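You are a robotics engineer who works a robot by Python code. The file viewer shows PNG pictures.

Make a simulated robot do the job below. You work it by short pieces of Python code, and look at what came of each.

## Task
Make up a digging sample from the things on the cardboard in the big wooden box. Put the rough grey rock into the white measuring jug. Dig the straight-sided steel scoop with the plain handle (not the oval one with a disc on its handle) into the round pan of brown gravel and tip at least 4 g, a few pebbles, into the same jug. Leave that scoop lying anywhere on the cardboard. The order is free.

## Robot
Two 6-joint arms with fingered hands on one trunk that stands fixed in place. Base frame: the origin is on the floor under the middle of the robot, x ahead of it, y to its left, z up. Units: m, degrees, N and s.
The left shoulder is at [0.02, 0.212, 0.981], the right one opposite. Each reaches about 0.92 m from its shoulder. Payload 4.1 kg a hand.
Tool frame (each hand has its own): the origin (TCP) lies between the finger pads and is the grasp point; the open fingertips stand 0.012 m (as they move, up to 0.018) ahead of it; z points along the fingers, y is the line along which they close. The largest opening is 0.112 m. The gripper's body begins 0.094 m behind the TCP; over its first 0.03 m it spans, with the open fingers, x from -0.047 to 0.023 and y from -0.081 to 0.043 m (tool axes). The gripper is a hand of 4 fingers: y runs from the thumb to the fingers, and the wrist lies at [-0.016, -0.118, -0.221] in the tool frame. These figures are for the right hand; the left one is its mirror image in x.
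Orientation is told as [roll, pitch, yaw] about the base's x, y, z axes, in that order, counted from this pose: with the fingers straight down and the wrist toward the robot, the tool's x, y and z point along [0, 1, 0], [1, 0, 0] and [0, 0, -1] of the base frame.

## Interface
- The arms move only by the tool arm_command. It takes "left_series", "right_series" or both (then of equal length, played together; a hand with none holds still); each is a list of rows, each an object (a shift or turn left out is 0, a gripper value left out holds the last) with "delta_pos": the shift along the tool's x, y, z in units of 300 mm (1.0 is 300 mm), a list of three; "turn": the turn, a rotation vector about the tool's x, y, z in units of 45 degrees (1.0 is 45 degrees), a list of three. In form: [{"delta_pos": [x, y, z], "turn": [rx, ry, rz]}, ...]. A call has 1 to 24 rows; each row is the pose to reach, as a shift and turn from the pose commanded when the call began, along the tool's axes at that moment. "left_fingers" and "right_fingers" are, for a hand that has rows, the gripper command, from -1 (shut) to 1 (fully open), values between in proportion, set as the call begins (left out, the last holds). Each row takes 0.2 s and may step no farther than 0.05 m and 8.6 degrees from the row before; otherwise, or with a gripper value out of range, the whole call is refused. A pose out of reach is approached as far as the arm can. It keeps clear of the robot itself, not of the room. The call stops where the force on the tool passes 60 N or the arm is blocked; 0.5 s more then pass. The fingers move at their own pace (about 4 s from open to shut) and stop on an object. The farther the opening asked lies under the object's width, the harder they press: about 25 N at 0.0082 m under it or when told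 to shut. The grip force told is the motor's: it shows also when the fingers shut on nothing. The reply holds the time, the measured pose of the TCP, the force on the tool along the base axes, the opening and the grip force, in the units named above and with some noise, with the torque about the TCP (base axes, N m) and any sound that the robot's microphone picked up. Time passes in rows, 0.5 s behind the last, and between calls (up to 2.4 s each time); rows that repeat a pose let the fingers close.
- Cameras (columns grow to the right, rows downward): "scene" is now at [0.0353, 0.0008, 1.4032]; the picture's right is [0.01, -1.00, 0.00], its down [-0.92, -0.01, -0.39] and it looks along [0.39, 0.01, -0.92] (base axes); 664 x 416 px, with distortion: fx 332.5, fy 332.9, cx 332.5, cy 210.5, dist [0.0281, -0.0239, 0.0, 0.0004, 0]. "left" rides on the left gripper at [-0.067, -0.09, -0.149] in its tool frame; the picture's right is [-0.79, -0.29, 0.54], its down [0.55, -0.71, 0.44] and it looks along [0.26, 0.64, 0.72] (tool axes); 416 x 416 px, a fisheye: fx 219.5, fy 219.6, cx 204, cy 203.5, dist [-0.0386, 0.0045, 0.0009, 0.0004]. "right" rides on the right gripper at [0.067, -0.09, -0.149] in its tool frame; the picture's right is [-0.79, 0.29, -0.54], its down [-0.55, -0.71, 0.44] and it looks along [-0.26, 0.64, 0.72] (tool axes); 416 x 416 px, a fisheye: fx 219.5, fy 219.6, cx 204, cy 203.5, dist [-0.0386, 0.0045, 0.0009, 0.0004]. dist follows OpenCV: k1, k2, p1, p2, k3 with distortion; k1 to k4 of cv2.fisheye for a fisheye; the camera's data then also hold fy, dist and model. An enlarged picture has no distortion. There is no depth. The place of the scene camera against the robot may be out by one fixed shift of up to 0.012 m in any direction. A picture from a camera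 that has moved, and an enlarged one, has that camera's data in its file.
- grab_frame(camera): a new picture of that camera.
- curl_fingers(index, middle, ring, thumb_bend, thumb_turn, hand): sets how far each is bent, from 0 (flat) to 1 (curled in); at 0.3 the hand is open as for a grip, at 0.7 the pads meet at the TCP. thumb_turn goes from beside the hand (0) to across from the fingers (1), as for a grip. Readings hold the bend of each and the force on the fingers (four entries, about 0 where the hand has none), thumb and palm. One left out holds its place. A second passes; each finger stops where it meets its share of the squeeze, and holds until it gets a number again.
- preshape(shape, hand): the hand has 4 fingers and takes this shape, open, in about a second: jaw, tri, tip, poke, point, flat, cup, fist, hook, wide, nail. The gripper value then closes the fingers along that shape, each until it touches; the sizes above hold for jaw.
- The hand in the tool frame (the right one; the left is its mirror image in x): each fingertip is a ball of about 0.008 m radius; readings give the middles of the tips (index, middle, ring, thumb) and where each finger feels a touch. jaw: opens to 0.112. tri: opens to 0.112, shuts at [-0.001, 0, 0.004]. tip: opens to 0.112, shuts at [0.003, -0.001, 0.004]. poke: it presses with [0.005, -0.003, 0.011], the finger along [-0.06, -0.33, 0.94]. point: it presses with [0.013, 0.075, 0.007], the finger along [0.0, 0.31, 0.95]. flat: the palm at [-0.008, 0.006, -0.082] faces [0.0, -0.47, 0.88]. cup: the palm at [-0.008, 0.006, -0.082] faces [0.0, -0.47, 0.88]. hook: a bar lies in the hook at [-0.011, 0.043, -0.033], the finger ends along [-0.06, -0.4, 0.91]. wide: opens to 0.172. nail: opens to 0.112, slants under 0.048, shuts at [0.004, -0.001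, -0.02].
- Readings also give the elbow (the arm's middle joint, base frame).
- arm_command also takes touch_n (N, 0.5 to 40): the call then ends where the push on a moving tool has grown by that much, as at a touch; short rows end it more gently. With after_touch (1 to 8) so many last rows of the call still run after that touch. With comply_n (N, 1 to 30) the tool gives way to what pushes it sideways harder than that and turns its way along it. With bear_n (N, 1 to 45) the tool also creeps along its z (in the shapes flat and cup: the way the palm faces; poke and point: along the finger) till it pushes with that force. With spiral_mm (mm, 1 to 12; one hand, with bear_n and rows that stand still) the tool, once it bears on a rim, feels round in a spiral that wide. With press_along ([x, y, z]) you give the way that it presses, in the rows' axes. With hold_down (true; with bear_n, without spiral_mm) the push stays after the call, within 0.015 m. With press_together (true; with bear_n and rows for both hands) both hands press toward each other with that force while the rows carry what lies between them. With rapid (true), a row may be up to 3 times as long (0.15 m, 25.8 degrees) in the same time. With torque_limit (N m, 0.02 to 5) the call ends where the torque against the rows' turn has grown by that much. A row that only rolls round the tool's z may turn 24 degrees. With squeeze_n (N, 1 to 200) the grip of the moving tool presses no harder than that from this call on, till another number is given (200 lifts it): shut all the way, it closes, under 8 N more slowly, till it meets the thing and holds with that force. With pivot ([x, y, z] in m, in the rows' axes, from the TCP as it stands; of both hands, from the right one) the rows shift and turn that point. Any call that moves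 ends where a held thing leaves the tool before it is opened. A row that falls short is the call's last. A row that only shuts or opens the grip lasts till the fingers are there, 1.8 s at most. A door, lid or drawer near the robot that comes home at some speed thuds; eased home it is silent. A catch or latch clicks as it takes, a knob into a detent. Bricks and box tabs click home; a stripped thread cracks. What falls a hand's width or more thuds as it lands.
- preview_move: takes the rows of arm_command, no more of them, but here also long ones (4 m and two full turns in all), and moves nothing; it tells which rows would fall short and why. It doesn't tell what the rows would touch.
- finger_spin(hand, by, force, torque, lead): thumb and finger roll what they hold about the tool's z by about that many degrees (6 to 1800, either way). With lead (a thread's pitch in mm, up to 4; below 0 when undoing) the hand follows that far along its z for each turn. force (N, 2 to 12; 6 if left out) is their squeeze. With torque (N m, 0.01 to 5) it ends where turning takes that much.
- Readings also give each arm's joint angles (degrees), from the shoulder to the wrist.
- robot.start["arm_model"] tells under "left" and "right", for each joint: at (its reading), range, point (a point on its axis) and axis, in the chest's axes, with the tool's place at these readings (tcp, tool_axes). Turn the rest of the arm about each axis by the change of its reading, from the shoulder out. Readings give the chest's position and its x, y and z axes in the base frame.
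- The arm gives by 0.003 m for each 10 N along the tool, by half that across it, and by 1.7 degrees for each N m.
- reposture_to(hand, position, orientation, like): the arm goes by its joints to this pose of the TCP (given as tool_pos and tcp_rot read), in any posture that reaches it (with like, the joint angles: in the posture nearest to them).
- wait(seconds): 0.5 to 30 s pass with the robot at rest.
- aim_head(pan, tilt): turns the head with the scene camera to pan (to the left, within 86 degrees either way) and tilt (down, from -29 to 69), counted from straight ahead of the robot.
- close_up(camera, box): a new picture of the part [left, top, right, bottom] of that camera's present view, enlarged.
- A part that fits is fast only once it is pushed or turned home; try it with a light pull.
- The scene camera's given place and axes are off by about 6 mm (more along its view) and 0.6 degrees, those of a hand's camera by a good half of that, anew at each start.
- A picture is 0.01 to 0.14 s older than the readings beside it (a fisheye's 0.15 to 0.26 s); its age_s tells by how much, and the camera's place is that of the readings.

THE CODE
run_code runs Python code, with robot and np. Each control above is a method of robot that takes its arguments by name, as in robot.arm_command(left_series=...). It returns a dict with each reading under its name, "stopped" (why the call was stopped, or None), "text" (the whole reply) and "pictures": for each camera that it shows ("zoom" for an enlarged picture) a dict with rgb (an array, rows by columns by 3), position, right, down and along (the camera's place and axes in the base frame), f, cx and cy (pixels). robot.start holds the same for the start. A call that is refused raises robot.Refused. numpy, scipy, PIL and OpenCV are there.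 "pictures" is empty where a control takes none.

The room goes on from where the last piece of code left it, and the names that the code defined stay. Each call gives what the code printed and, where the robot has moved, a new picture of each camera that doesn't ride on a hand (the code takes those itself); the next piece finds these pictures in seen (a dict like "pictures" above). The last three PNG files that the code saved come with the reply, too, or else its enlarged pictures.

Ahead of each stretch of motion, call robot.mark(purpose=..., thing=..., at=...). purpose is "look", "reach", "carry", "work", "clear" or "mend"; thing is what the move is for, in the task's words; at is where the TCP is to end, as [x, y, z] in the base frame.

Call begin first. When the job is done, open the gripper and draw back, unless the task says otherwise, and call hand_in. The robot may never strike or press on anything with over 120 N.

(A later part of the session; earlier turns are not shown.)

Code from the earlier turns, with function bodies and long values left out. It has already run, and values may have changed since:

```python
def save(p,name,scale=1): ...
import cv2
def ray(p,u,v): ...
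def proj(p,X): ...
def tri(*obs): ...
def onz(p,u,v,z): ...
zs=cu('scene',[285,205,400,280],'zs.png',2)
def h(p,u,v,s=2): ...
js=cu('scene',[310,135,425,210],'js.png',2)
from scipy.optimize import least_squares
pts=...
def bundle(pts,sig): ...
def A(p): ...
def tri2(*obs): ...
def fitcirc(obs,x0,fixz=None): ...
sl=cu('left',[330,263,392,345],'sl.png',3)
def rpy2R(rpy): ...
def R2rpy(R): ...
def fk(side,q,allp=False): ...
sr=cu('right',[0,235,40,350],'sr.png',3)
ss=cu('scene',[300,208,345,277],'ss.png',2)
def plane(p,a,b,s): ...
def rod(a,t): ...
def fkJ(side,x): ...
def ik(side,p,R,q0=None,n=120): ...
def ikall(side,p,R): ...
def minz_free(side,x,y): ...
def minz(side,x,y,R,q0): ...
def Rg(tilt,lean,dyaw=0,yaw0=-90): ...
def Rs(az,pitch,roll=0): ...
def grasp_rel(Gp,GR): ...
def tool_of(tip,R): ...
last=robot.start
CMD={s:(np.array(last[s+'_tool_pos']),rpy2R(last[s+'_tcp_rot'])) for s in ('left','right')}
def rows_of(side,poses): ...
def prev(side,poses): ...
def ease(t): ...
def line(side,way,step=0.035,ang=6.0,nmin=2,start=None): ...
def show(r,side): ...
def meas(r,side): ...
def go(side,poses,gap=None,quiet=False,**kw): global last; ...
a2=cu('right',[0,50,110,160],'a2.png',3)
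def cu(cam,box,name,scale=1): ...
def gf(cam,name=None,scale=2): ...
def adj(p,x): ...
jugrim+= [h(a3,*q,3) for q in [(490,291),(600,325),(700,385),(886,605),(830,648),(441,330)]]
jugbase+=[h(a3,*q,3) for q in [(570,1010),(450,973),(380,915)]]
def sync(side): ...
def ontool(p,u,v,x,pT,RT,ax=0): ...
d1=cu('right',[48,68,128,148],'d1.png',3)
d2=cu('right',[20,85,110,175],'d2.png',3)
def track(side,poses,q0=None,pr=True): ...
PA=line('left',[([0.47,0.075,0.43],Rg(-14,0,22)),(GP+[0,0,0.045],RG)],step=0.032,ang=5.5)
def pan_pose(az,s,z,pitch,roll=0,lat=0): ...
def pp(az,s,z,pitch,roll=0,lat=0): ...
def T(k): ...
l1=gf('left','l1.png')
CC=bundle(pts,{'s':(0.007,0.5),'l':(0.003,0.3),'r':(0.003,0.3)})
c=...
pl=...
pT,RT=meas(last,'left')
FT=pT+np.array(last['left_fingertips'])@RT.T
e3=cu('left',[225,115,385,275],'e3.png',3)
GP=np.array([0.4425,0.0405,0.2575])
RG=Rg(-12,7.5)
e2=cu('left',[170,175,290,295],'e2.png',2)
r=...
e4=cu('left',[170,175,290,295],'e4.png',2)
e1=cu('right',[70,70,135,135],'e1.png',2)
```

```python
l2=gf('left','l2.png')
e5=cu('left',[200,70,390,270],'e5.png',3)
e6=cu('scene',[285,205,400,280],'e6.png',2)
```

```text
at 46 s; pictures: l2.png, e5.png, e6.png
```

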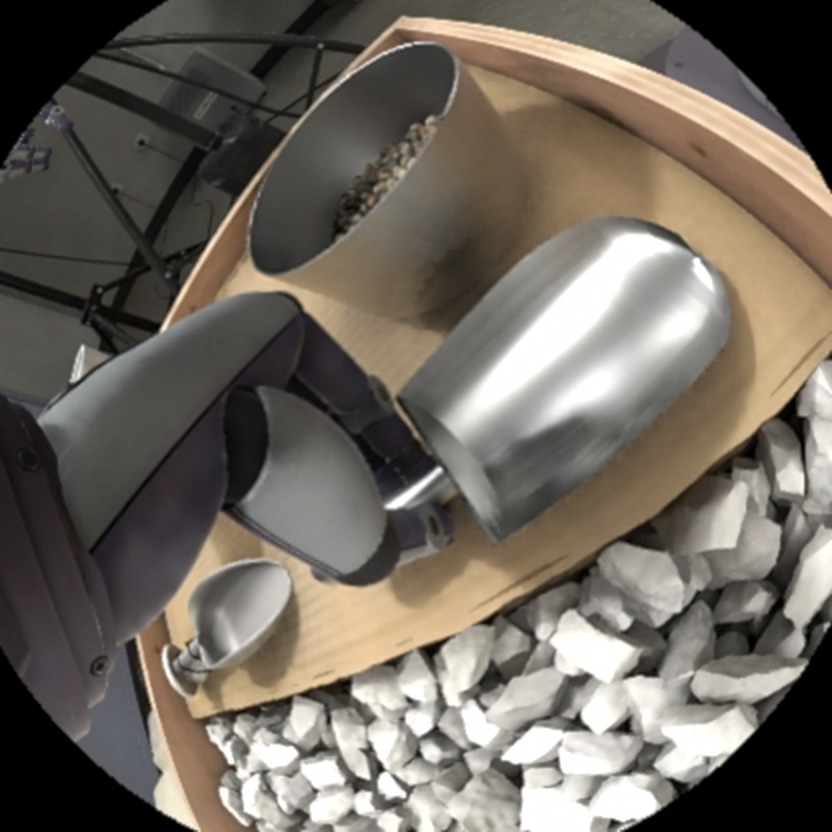

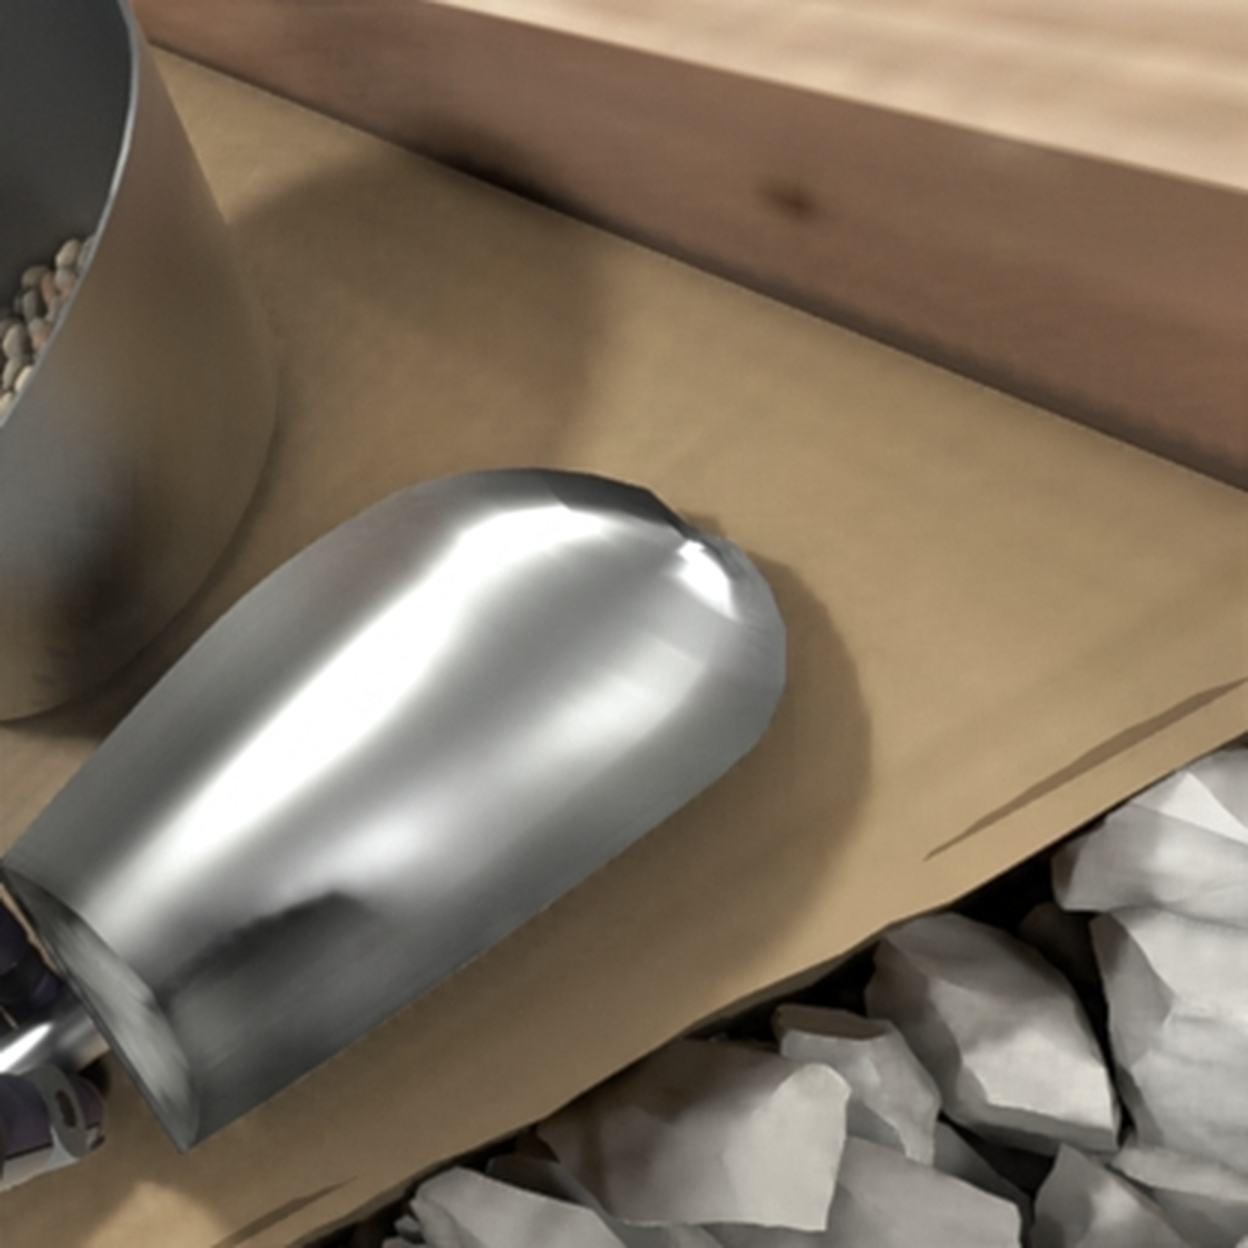

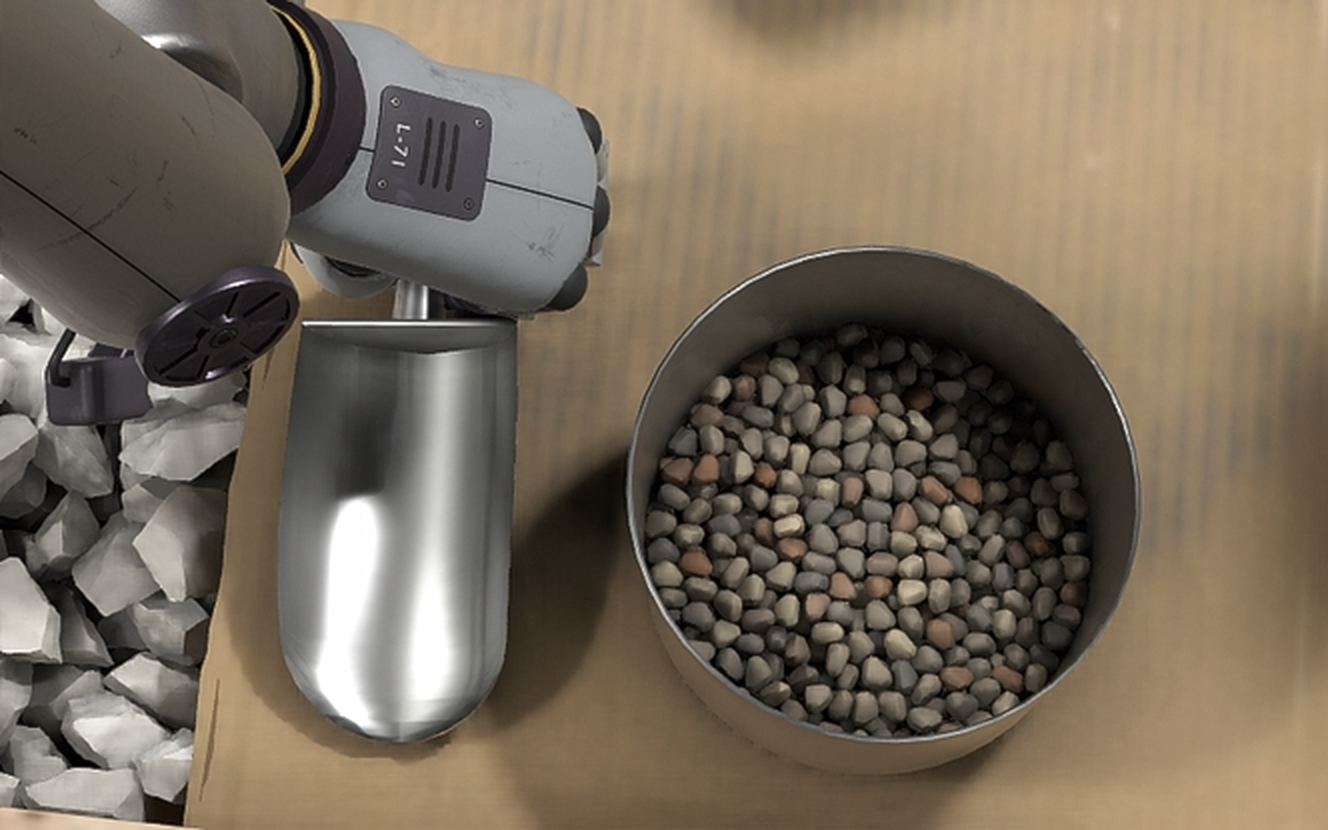

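```python
def match(pa,pb,u,v,w=14,s=25):
    a=cv2.cvtColor(pa['rgb'].astype(np.uint8),cv2.COLOR_RGB2GRAY); b=cv2.cvtColor(pb['rgb'].astype(np.uint8),cv2.COLOR_RGB2GRAY)
    t=a[v-w:v+w,u-w:u+w]; u0=max(0,u-w-s); v0=max(0,v-w-s)
    m=cv2.matchTemplate(b[v0:v+w+s,u0:u+w+s],t,cv2.TM_CCOEFF_NORMED); _,mx,_,l=cv2.minMaxLoc(m)
    return l[0]+u0+w-u,l[1]+v0+w-v,round(mx,2)
print(zs['cx'],e6['cx'])
for n,u,v in [('stone',35,220),('stone',45,300),('stone',45,370),('peb',430,250),('peb',480,300),('rim',560,245)]: print(n,match(zs,e6,u,v))
js2=cu('scene',[310,135,425,210],'js2.png',2)
for n,u,v in [('stone',25,75),('box',645,25),('disc',112,88),('ovaltip',120,345),('jughandle',425,90),('spout',360,265),('jugbase',365,340)]: print(n,match(js,js2,u,v))
```

```text
276.4 276.4
stone (10, 10, 0.76)
stone (4, 1, 0.96)
stone (6, -4, 0.86)
peb (9, 0, 0.9)
peb (9, 1, 0.89)
rim (9, 1, 0.95)
stone (3, 1, 0.91)
box (0, 0, 1.0)
disc (10, 0, 0.95)
ovaltip (9, 0, 0.92)
jughandle (1, -19, 0.95)
spout (25, -10, 0.93)
jugbase (14, -12, 0.99)
at 48 s; pictures: js2.png
```

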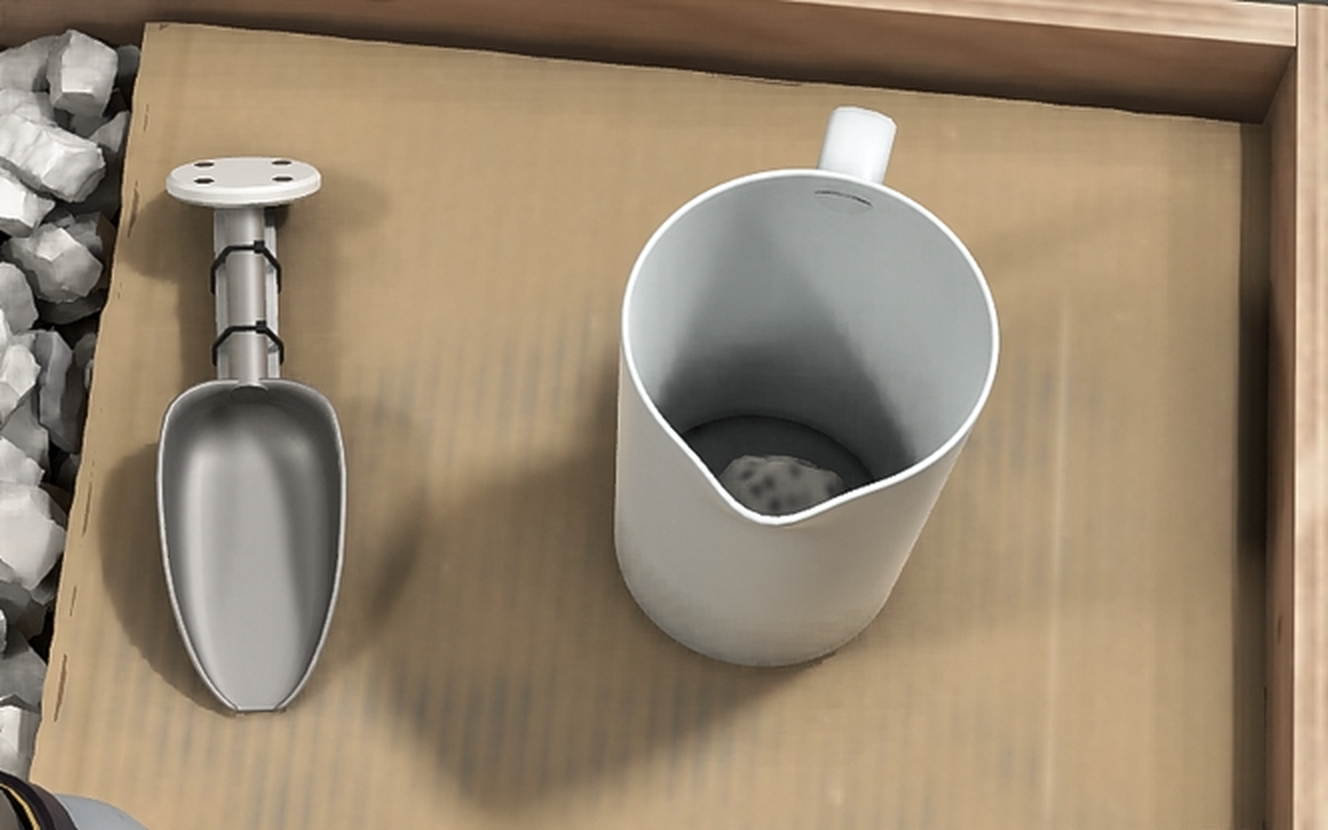

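```python
for p in (d1,d2,e1,e2,e3,e4,e5,e6,l1,l2,js2): p['after']=True
for n in ('sbL','sbR'): pts[n][-1][0]['after']=True
for n in pts:
    p,u,v=pts[n][0]
    if n.startswith(('peb','h','ot','zip','cbFL')) and (p is zs or p is js):
        q=e6 if p is zs else js2
        du,dv,sc=match(p,q,int(round(u)),int(round(v)),w=10)
        if sc>0.8 and 6<du<12: pts[n].append((q,u+du,v+dv))
def bundle2(pts,sig):
    cams=list(sig); names=list(pts); o=6*len(cams)+4
    x0=np.concatenate([np.zeros(o)]+[tri(*pts[n])[0] for n in names])
    loc={n:[(np.array([p['right'],p['down'],p['along']])@ray(p,u,v)[1],np.array([p['right'],p['down'],p['along']]).T,np.array(p['position']),p['cam'],p.get('after',False)) for p,u,v in pts[n]] for n in names}
    def res(x):
        C={c:x[6*i:6*i+6] for i,c in enumerate(cams)}; RC={c:cv2.Rodrigues(C[c][3:].copy())[0] for c in cams}; out=[]; t=x[o-4:o]
        for c in cams: out+=list(C[c][:3]/sig[c][0])+list(C[c][3:]/np.radians(sig[c][1]))
        out+=list(t/[0.01,0.01,0.002,0.02])
        for j,n in enumerate(names):
            X=x[o+3*j:][:3]
            for dl,M,pos,c,af in loc[n]:
                Y=X+t[:3]+t[3]*np.array([-(X[1]+0.1),X[0]-0.5,0]) if (af and not n.startswith('box')) else X
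                e=Y-pos-M@C[c][:3]; d=M@RC[c]@dl; out+=list((e/np.linalg.norm(e)-d/np.linalg.norm(d))/(0.0008 if c=='s' else 0.002))
        return np.array(out)
    s=least_squares(res,x0,loss='soft_l1',x_scale=0.001)
    return {c:s.x[6*i:6*i+6] for i,c in enumerate(cams)},s.x[o-4:o],{n:s.x[o+3*j:][:3].round(4) for j,n in enumerate(names)},s.cost
CC,SH,XP,cost=bundle2(pts,{'s':(0.007,0.5),'l':(0.003,0.3),'r':(0.003,0.3)})
for c in CC: print(c,CC[c][:3].round(4),np.degrees(CC[c][3:]).round(2))
print('shift',SH.round(4),cost); print({n:XP[n] for n in XP if n.startswith(('cb','sb','peb','ot'))})
sL=tri2(h(e6,302,322),h(e4,521,630)); sR=tri2(h(e6,517,319),h(e4,194,159)); tp=tri2(h(e6,400,742),h(e5,698,532,3))
print(sL,sR,tp,np.linalg.norm(sL[0]-sR[0]))
panrim2=[h(e6,*q) for q in [(877,246),(628,480),(1139,490),(887,741),(1077,336),(707,311)]]+[h(d2,*q,3) for q in [(620,480),(356,630),(1097,770),(840,924),(600,876)]]+[h(l1,*q) for q in [(465,89),(513,135),(307,245),(345,305),(450,254),(380,123)]]
print('pan',fitcirc(panrim2,[0.36,-0.1,0.3,0.08]))
print('panbase',fitcirc([h(e6,*q) for q in [(880,774),(777,752),(987,747)]]+[h(d2,*q,3) for q in [(830,1068),(600,1016),(510,950),(1010,1015)]]+[h(e3,*q,3) for q in [(30,529),(200,432),(300,282),(331,160)]],[0.36,-0.1,0.24,0.08]))
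jugrim2=[h(js2,*q) for q in [(800,172),(626,325),(996,342),(690,205),(950,244),(930,462)]]
print('jug',fitcirc(jugrim2,[0.62,-0.15,0.38,0.06],fixz=0.381),onz(A(js2),*h(js2,775,522)[1:],0.381))
print('jug old',fitcirc(jugrim,[0.62,-0.15,0.38,0.06]),fitcirc(jugbase,[0.62,-0.15,0.24,0.05]))
```

```text
s [0.0043 0.0054 0.0061] [ 0.04 -0.15  0.16]
l [-0.0018  0.0015 -0.0023] [-0.08 -0.09  0.17]
r [-0.0017 -0.0015  0.0016] [-0.31 -0.02  0.24]
shift [-0.0008 -0.0057  0.0008 -0.0037] 27.28281184570129
{'cbFL': array([0.8594, 0.0663, 0.2376]), 'cbFR': array([ 0.8195, -0.3509,  0.2377]), 'ot1': array([0.5723, 0.0267, 0.242 ]), 'ot2': array([0.5734, 0.0116, 0.2404]), 'sbL': array([0.4221, 0.077 , 0.2789]), 'sbR': array([0.4156, 0.0081, 0.2654]), 'peb1': array([ 0.3499, -0.0664,  0.2641]), 'peb2': array([ 0.3973, -0.0892,  0.2632]), 'peb3': array([ 0.4008, -0.1068,  0.2627]), 'peb4': array([ 0.3707, -0.1232,  0.2609]), 'peb5': array([ 0.3446, -0.0361,  0.2633]), 'peb6': array([ 0.3739, -0.0578,  0.2651]), 'peb7': array([ 0.3378, -0.0818,  0.2635]), 'cbNL': array([0.2601, 0.1244, 0.2351])}
(array([0.419 , 0.0851, 0.2704]), [0.0018, 0.0018]) (array([0.4175, 0.0161, 0.2804]), [0.0015, 0.0015]) (array([0.2902, 0.052 , 0.2453]), [0.0005, 0.0005]) 0.06973700595809947
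pan (array([ 0.3536, -0.0956,  0.3176,  0.077 ]), np.float64(0.0016))
panbase (array([ 0.3545, -0.0966,  0.2486,  0.073 ]), np.float64(0.0011))
jug (array([ 0.6416, -0.1618,  0.38  ,  0.0586]), np.float64(0.0015)) [ 0.5731 -0.1483  0.381 ]
jug old (array([ 0.6327, -0.1521,  0.3809,  0.0591]), np.float64(0.0023)) (array([ 0.632 , -0.1523,  0.2366,  0.0486]), np.float64(0.0007))
at 48 s; pictures: none, as the robot has not moved
```

```python
sync('left')
S_R0=Rs(179.5,0,8); S_tip0=np.array([0.290,0.0485,0.242])
GRASP=CMD['left']
gp,gR=grasp_rel(*CMD['left']); print(gp,gR.round(3))
PAN=np.array([0.354,-0.0965]); JUG=np.array([0.6425,-0.163])
robot.mark(purpose='carry',thing='straight-sided steel scoop with the plain handle',at=[0.45,-0.17,0.44])
p0,R0_=CMD['left']
P=[(p0+[0,0,dz],R0_) for dz in (0.004,0.012,0.026,0.044,0.062,0.075,0.08,0.08)]
r=go('left',P)
f5=cu('left',[200,70,390,270],'f5.png',2)
f1=cu('right',[45,50,135,140],'f1.png',3)
for n,u,v in [('tip',230,178),('corner',62,378),('side',200,165)]: print(n,match(e5,f5,u,v,w=10))
```

```text
[-0.15265702  0.00817689  0.01601788] [[-0.974  0.074 -0.213]
 [ 0.127  0.961 -0.244]
 [ 0.187 -0.265 -0.946]]
t 50.0 stopped None
  left_tool_pos [0.4447, 0.0404, 0.3372]
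  left_tcp_rot [11.9, 7.4, -94.8]
  left_force [-0.9, -0.5, -0.1]
  left_wrist_torque [-0.02, 0.02, -0.02]
  left_finger_gap 0.0002
  left_gripper_force 24.9
  left_shape jaw
  left_bend [0.71, 0.73, 0.72, 0.67, 1.0]
  left_finger forces [1.1, 0.0, 0.1, 0.1, 1.1, 0.1]
  left_fingertips [[-0.0057, -0.0002, 0.0042], [0.0108, -0.0008, 0.0034], [0.0288, 0.0043, -0.0021], [0.001, -0.0075, 0.0014]]
  left_touch [[-0.0077, 0.003, -0.0291], None, None, [-0.0033, -0.012, -0.0277]]
  left_joint angles [2.8, 104.1, 0.0, 81.3, -43.1, -16.2, -61.0]
  left joints allow a turn about the tool's z of [10.0, -90.0]
  cmd [0.4426 0.0413 0.339 ] [ 11.8   7.4 -94.8]
tip (-9, -21, 0.79)
corner (2, 11, 0.77)
side (25, -6, 0.67)
at 50 s; pictures: scene, f5.png, f1.png
```

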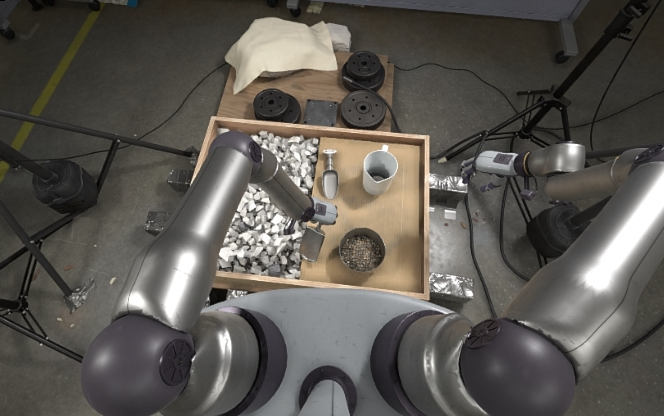

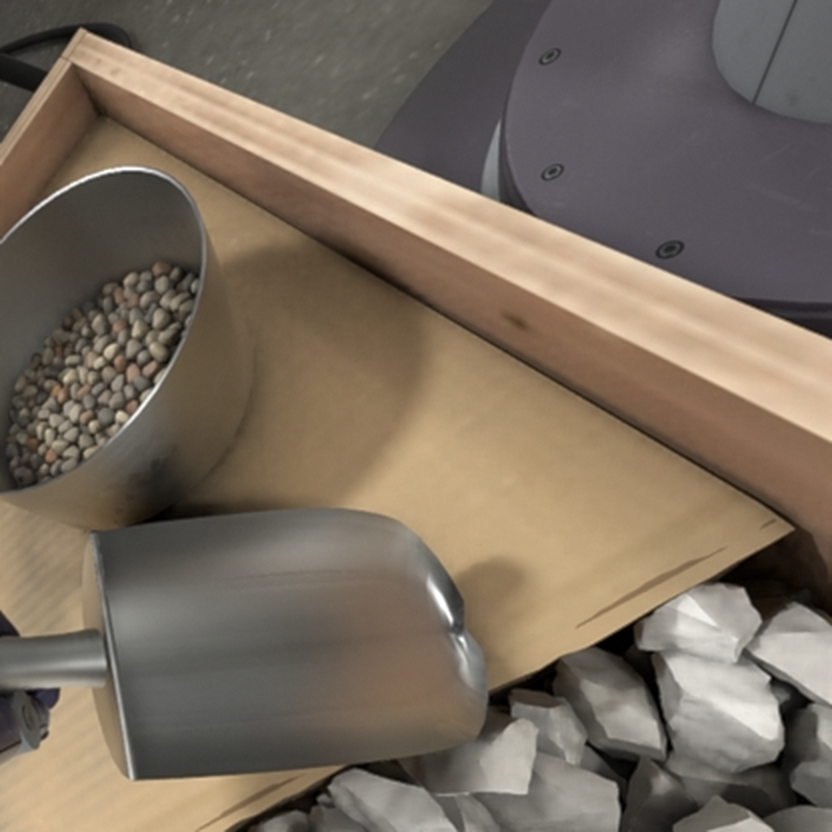

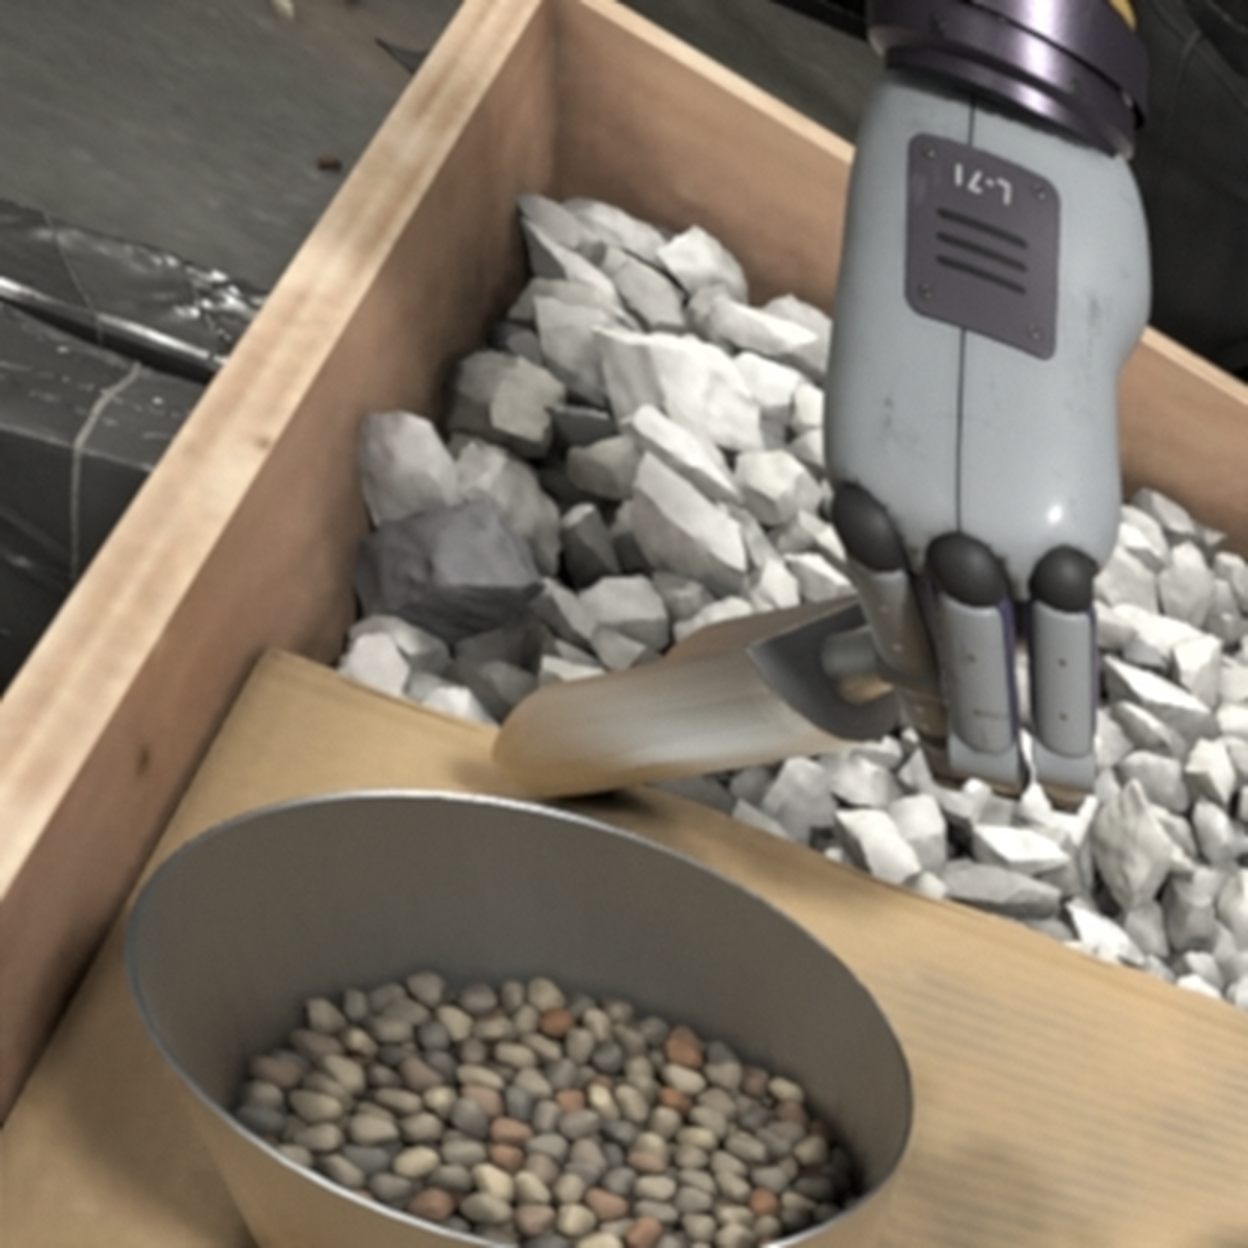

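```python
r=robot.wait(seconds=1.5); last=r; show(r,'left')
l3=gf('left','l3.png')
g1=cu('left',[150,160,290,300],'g1.png',2.5)
g2=cu('scene',[275,195,390,270],'g2.png',2)
for a,b in ((h(e4,521,630),h(e5,188,1151,3)),):
    print(np.degrees(np.arccos(ray(*a)[1]@ray(*b)[1])))
```

```text
t 54.4 stopped None
  left_tool_pos [0.4445, 0.0404, 0.337]
  left_tcp_rot [11.8, 7.4, -94.8]
  left_force [-0.4, 0.7, -1.0]
  left_mean force [-0.15, -0.03, -0.8]
  left_wrist_torque [-0.01, 0.0, 0.0]
  left_finger_gap 0.0002
  left_gripper_force 24.9
  left_shape jaw
  left_bend [0.71, 0.73, 0.72, 0.67, 1.0]
  left_finger forces [1.2, 0.0, 0.0, 0.1, 1.3, 0.0]
  left_fingertips [[-0.0057, -0.0002, 0.0042], [0.0108, -0.0008, 0.0034], [0.0288, 0.0043, -0.0021], [0.0022, -0.0071, 0.0014]]
  left_touch [[-0.0073, 0.0021, -0.0288], None, None, [-0.0029, -0.0115, -0.0281]]
  left_joint angles [2.8, 104.1, 0.0, 81.3, -43.2, -16.1, -60.8]
0.3973745825667601
at 55 s; pictures: scene, l3.png, g1.png, g2.png
```

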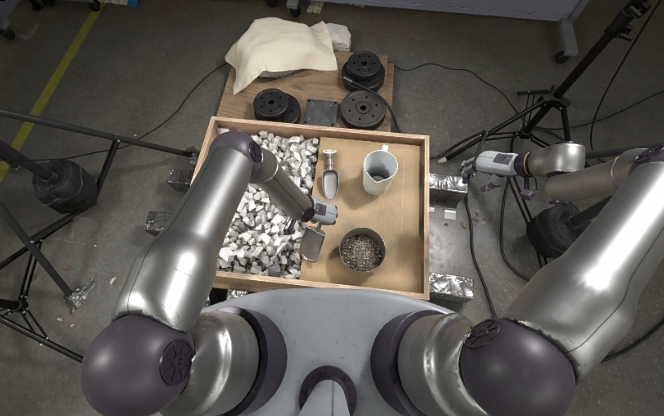

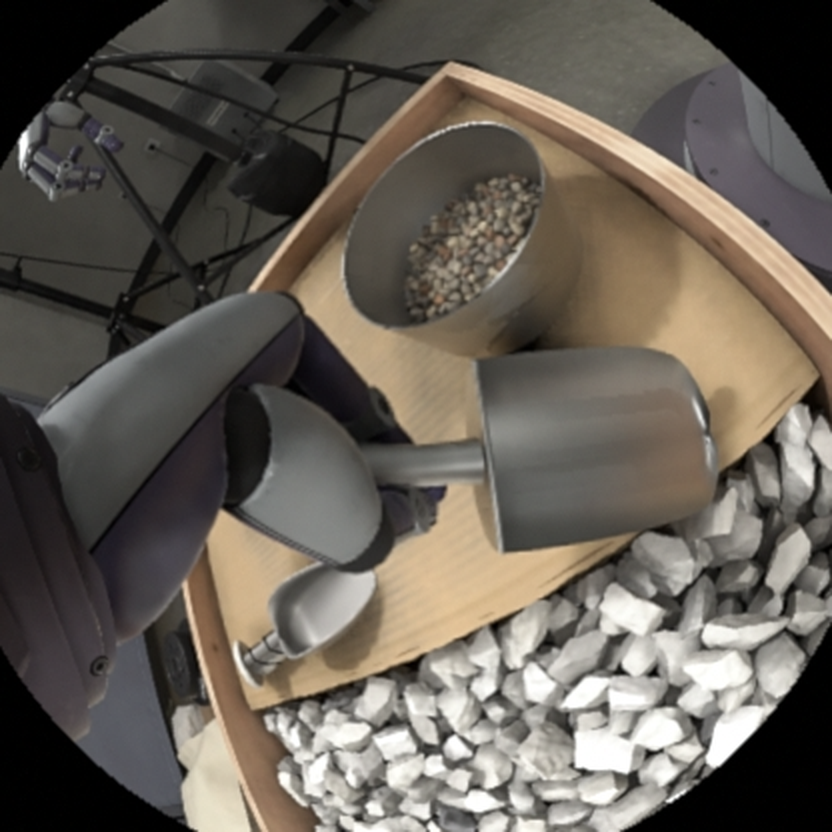

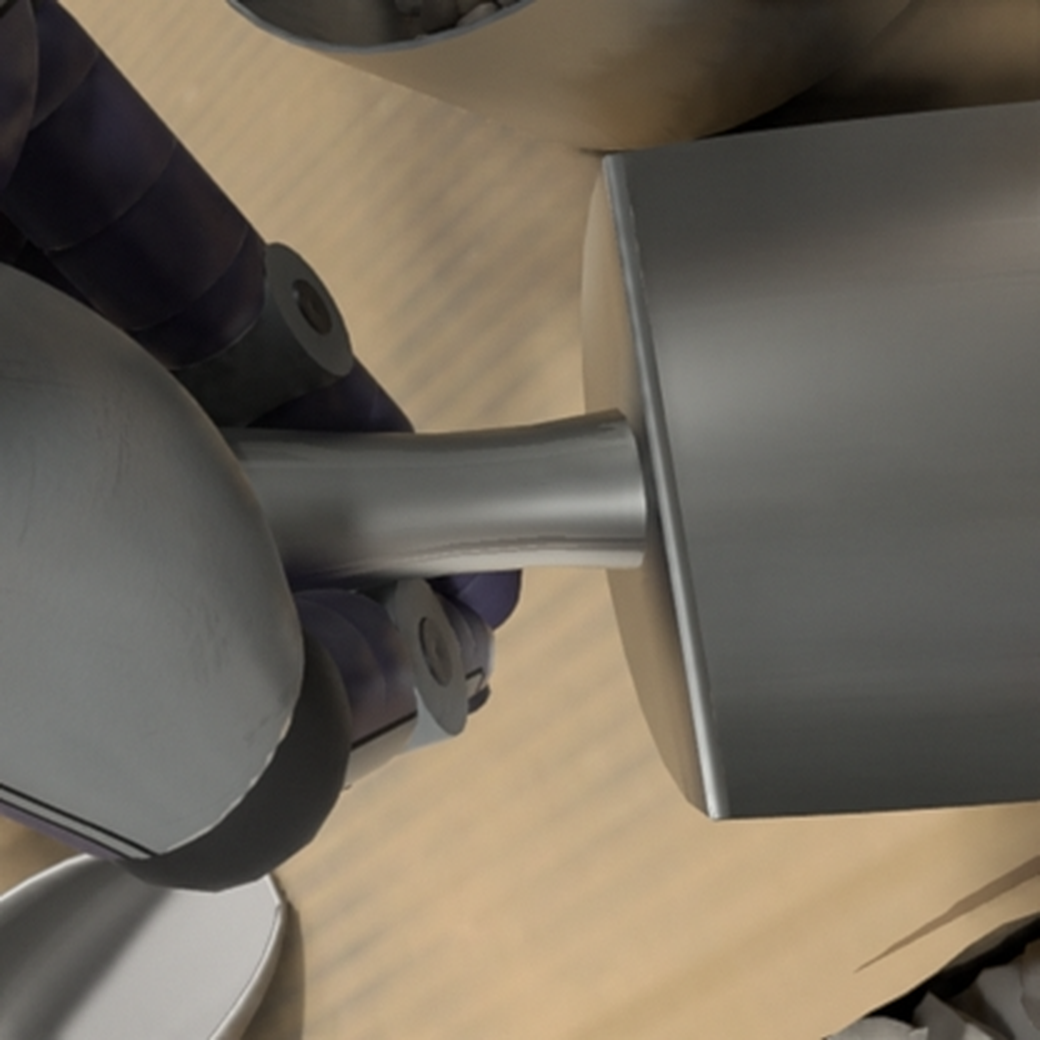

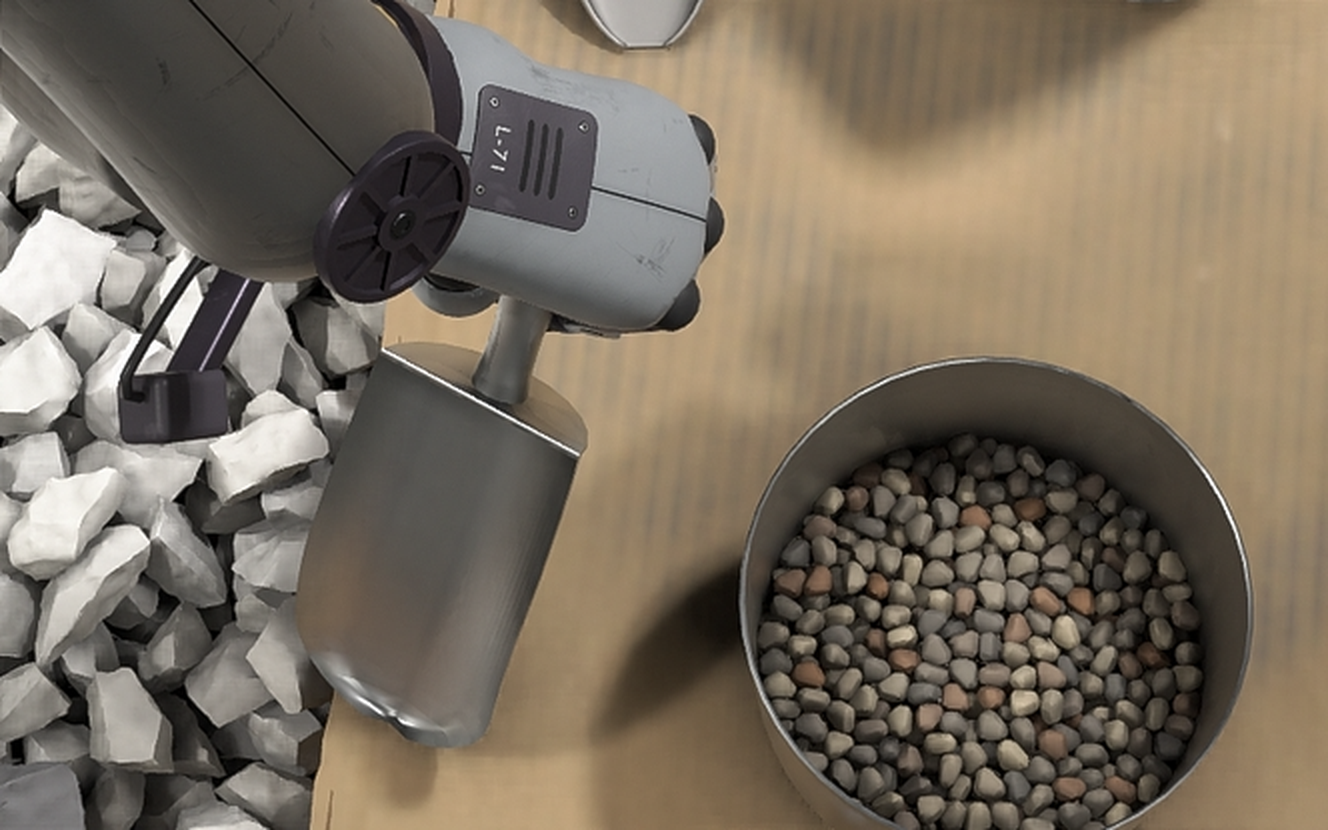

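```python
pT,RT=meas(last,'left')
SM={'L':np.array([-0.130,-0.035,0.031]),'R':np.array([-0.130,0.035,0.031]),'tip':np.array([0,0,0.003]),'root':np.array([-0.131,0,0.017]),'end':np.array([-0.209,0,0.025])}
def fit_scoop(obs,k0):
    def res(k):
        R=Rs(*k[3:]); out=[]
        for n,(p,u,v) in obs:
            X=k[:3]+R@SM[n]; o,d=ray(A(p),u,v); out+=list(np.cross(X-o,d)*(1000 if p['cam']=='l' else 500))
        return np.array(out)
    s=least_squares(res,np.array(k0,float),x_scale=[.001]*3+[1]*3); return s.x,np.abs(s.fun).max().round(1)
k,e=fit_scoop([('L',h(g1,718,819,2.5)),('R',h(g1,609,154,2.5)),('tip',h(f5,464,627)),('L',h(g2,384,349)),('R',h(g2,580,457)),('tip',h(g2,388,722)),('R',h(f1,749,649,3))],[0.3,0.09,0.25,165,35,-15])
print(k.round(4),e)
Rk=Rs(*k[3:])
for n in SM: print(n,(k[:3]+Rk@SM[n]).round(4),'tool',(RT.T@(k[:3]+Rk@SM[n]-pT)).round(4))
print('axes in tool',(RT.T@Rk).round(2))
print('idx PIP',ontool(*h(g1,312,305,2.5),-0.019,pT,RT),'thumb IP',ontool(*h(g1,435,650,2.5),-0.011,pT,RT))
g3=cu('left',[5,40,75,110],'g3.png',2.5)
g4=cu('scene',[455,135,535,195],'g4.png',1.5)
```

```text
[  0.3345   0.0887   0.2426 153.8868  42.7383   4.2892] 1.1
L [0.4194 0.0886 0.3516] tool [-0.0267 -0.0474 -0.0143]
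R [0.3855 0.0274 0.3554] tool [-0.0523  0.0153 -0.032 ]
tip [0.3328 0.0898 0.2448] tool [-0.1328 -0.0277  0.0709]
root [0.4111 0.0526 0.3439] tool [-0.0324 -0.0102 -0.0126]
end [0.458  0.0303 0.4027] tool [ 0.0275  0.0004 -0.062 ]
axes in tool [[-0.81 -0.37 -0.45]
 [-0.18  0.9  -0.41]
 [ 0.55 -0.25 -0.79]]
idx PIP [-0.019   0.0087 -0.0467] thumb IP [-0.011  -0.0234 -0.0284]
at 58 s; pictures: g3.png, g4.png
```

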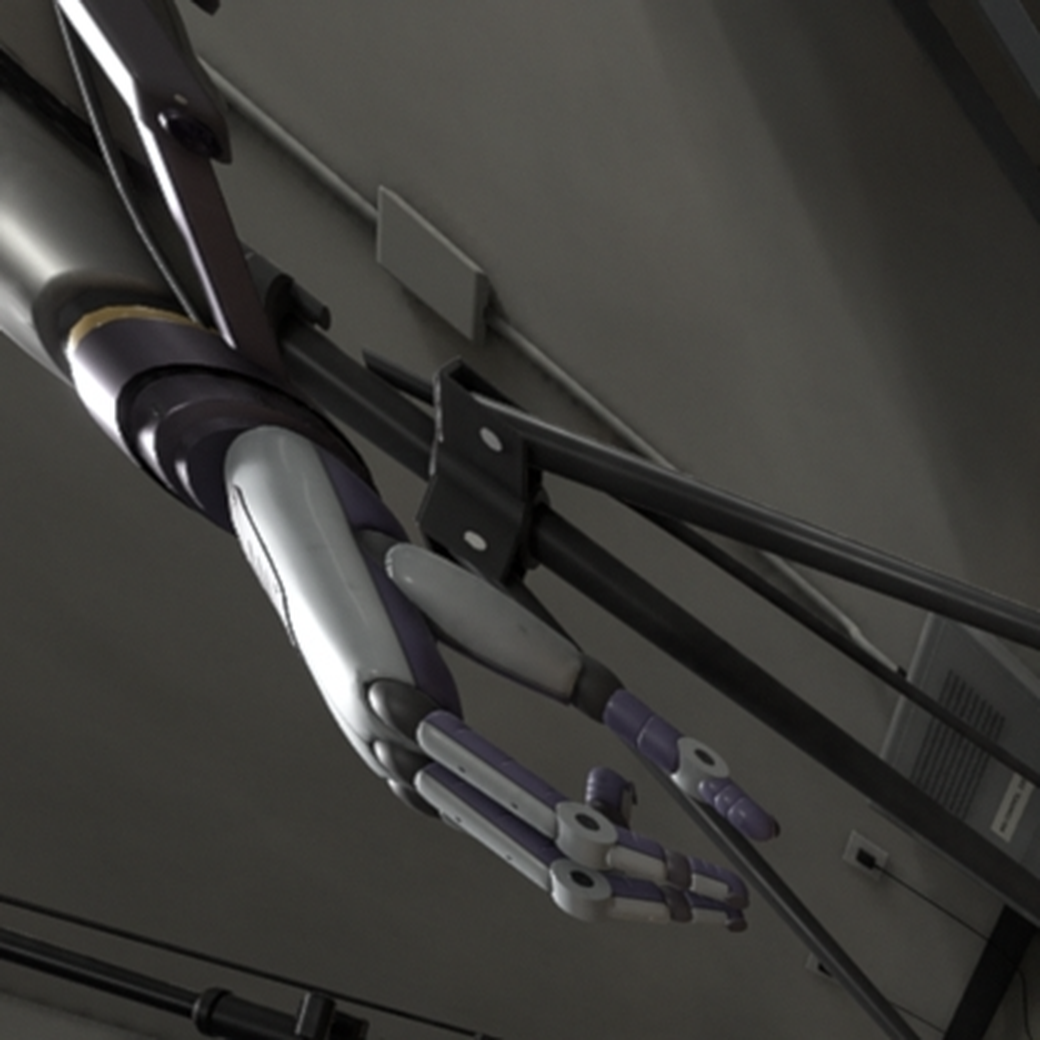

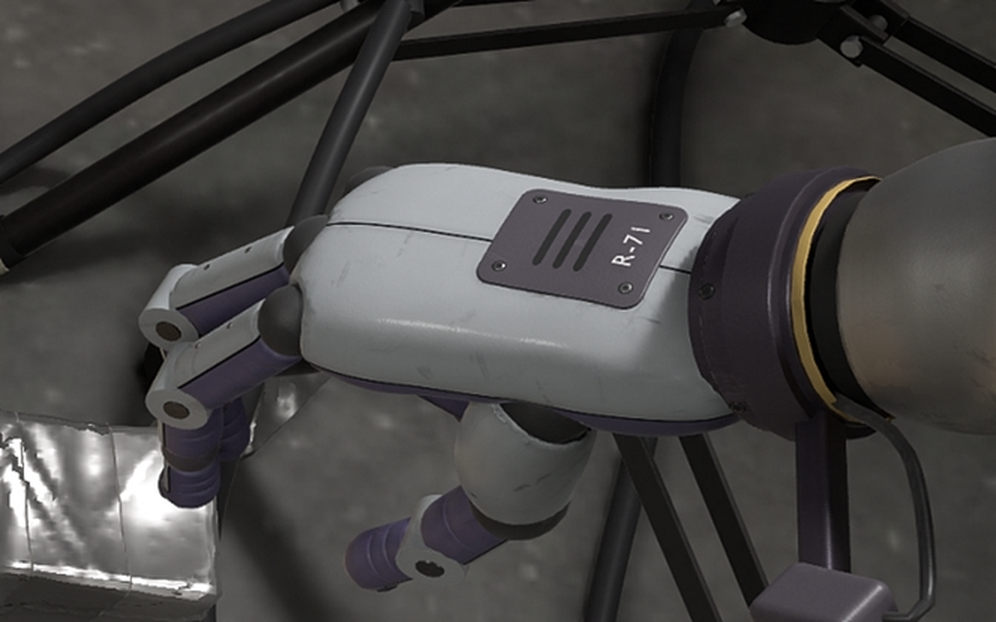

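```python
pR,RR_=meas(last,'right'); print(last['right_bend'],last['right_fingertips'])
def tl(X): return (RR_.T@(X-pR)).round(4)
for n,a,b in [('idx MCP',(397,705),(283,320)),('idx PIP',(587,822),(173,409)),('mid MCP',(397,762),(305,245)),('mid PIP',(581,880),(170,331)),('th IP',(703,756),(430,568)),('th tip',(758,823),(370,560)),('th MCP',(595,688),(515,505))]:
    X,e=tri2(h(g3,*a,2.5),h(g4,*b,1.5)); print(n,tl(X),e)
print('cam in tool',tl(g3['position']))
for n,q,x in [('idx DIP',(677,870),0.01),('idx tip',(730,890),0.008),('mid DIP',(678,905),-0.011),('mid tip',(730,910),-0.012),('ring tip',(607,785),-0.027),('palm pad',(455,690),0.015),('palm',(430,630),0.015),('th CMC',(400,565),0.005),('thenar in',(500,670),0.0)]:
    print(n,ontool(*h(g3,*q,2.5),x,pR,RR_))
```

```text
[0.56, 0.56, 0.94, 0.57, 1.0] [[0.0076, 0.0267, 0.0044], [-0.0118, 0.027, 0.0043], [-0.027, -0.0213, -0.0454], [-0.0008, -0.0272, 0.0027]]
idx MCP [ 0.0184  0.0356 -0.0882] [0.0008, 0.0008]
idx PIP [ 0.0233  0.0448 -0.038 ] [0.0006, 0.0006]
mid MCP [-0.0055  0.0416 -0.0892] [0.0014, 0.0014]
mid PIP [ 0.0003  0.0572 -0.0368] [0.0011, 0.0011]
th IP [ 0.0127 -0.0363 -0.0185] [0.001, 0.001]
th tip [ 0.0041 -0.0249  0.0051] [0.0004, 0.0004]
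th MCP [ 0.0073 -0.0413 -0.0548] [0.002, 0.002]
cam in tool [0.4276 0.3579 0.041 ]
idx DIP [ 0.01    0.0343 -0.0125]
idx tip [0.008  0.0275 0.0048]
mid DIP [-0.011   0.0371 -0.0105]
mid tip [-0.012   0.0233  0.0057]
ring tip [-0.027  -0.0203 -0.0472]
palm pad [ 0.015   0.0122 -0.0812]
palm [ 0.015  -0.0084 -0.0923]
th CMC [ 0.005  -0.0388 -0.108 ]
thenar in [ 0.     -0.0235 -0.0793]
at 58 s; pictures: none, as the robot has not moved
```

```python
sync('left')
for tilt in (-4,-6,-8,-10):
    print(tilt,[minz('left',0.434,0.069,Rg(tilt,lean),[10,105,0,68,-80,-15,-25])[0] for lean in (4,7,10)])
robot.mark(purpose='mend',thing='straight-sided steel scoop with the plain handle',at=[0.452,0.068,0.258])
P=line('left',[([0.466,0.073,0.315],Rg(-11,7)),([0.463,0.073,0.283],Rg(-10,7)),([0.451,0.068,0.258],Rg(-9,7))],step=0.0085)
print(len(P),prev('left',P)['text'])
r=go('left',P)
l4=gf('left','l4.png')
g2=cu('scene',[275,205,390,280],'g2.png',1.5)
```

```text
-4 [0.2703, 0.2675, 0.2662]
-6 [0.2641, 0.2606, 0.2575]
-8 [0.2581, 0.2537, 0.2506]
-10 [0.2537, 0.25, 0.2491]
13 every row is in reach
left fingertips at the last pose, as now bent (base frame): [[0.445, 0.069, 0.253], [0.462, 0.067, 0.257], [0.478, 0.059, 0.264], [0.453, 0.074, 0.258]]
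t 61.7 stopped None
  left_tool_pos [0.4499, 0.0671, 0.2583]
  left_tcp_rot [9.5, 6.8, -95.6]
  left_force [-1.0, -0.4, -0.5]
  left_wrist_torque [-0.02, 0.01, 0.0]
  left_finger_gap 0.0002
  left_gripper_force 22.8
  left_shape jaw
  left_bend [0.71, 0.73, 0.71, 0.69, 1.0]
  left_finger forces [0.8, 0.1, 0.0, 0.1, 0.6, 0.0]
  left_fingertips [[-0.006, 0.0005, 0.004], [0.0112, -0.0009, 0.0041], [0.0287, 0.0068, -0.0013], [0.0011, -0.0081, 0.0012]]
  left_touch [[-0.0078, 0.0026, -0.0258], None, None, [-0.0025, -0.0107, -0.0245]]
  left_joint angles [19.3, 118.1, 0.0, 55.7, -114.3, -13.2, -4.3]
  left joints allow a turn about the tool's z of [0.0, 0.0]
  cmd [0.451 0.068 0.258] [  9.1   6.9 -95.4]
at 62 s; pictures: scene, l4.png, g2.png
```

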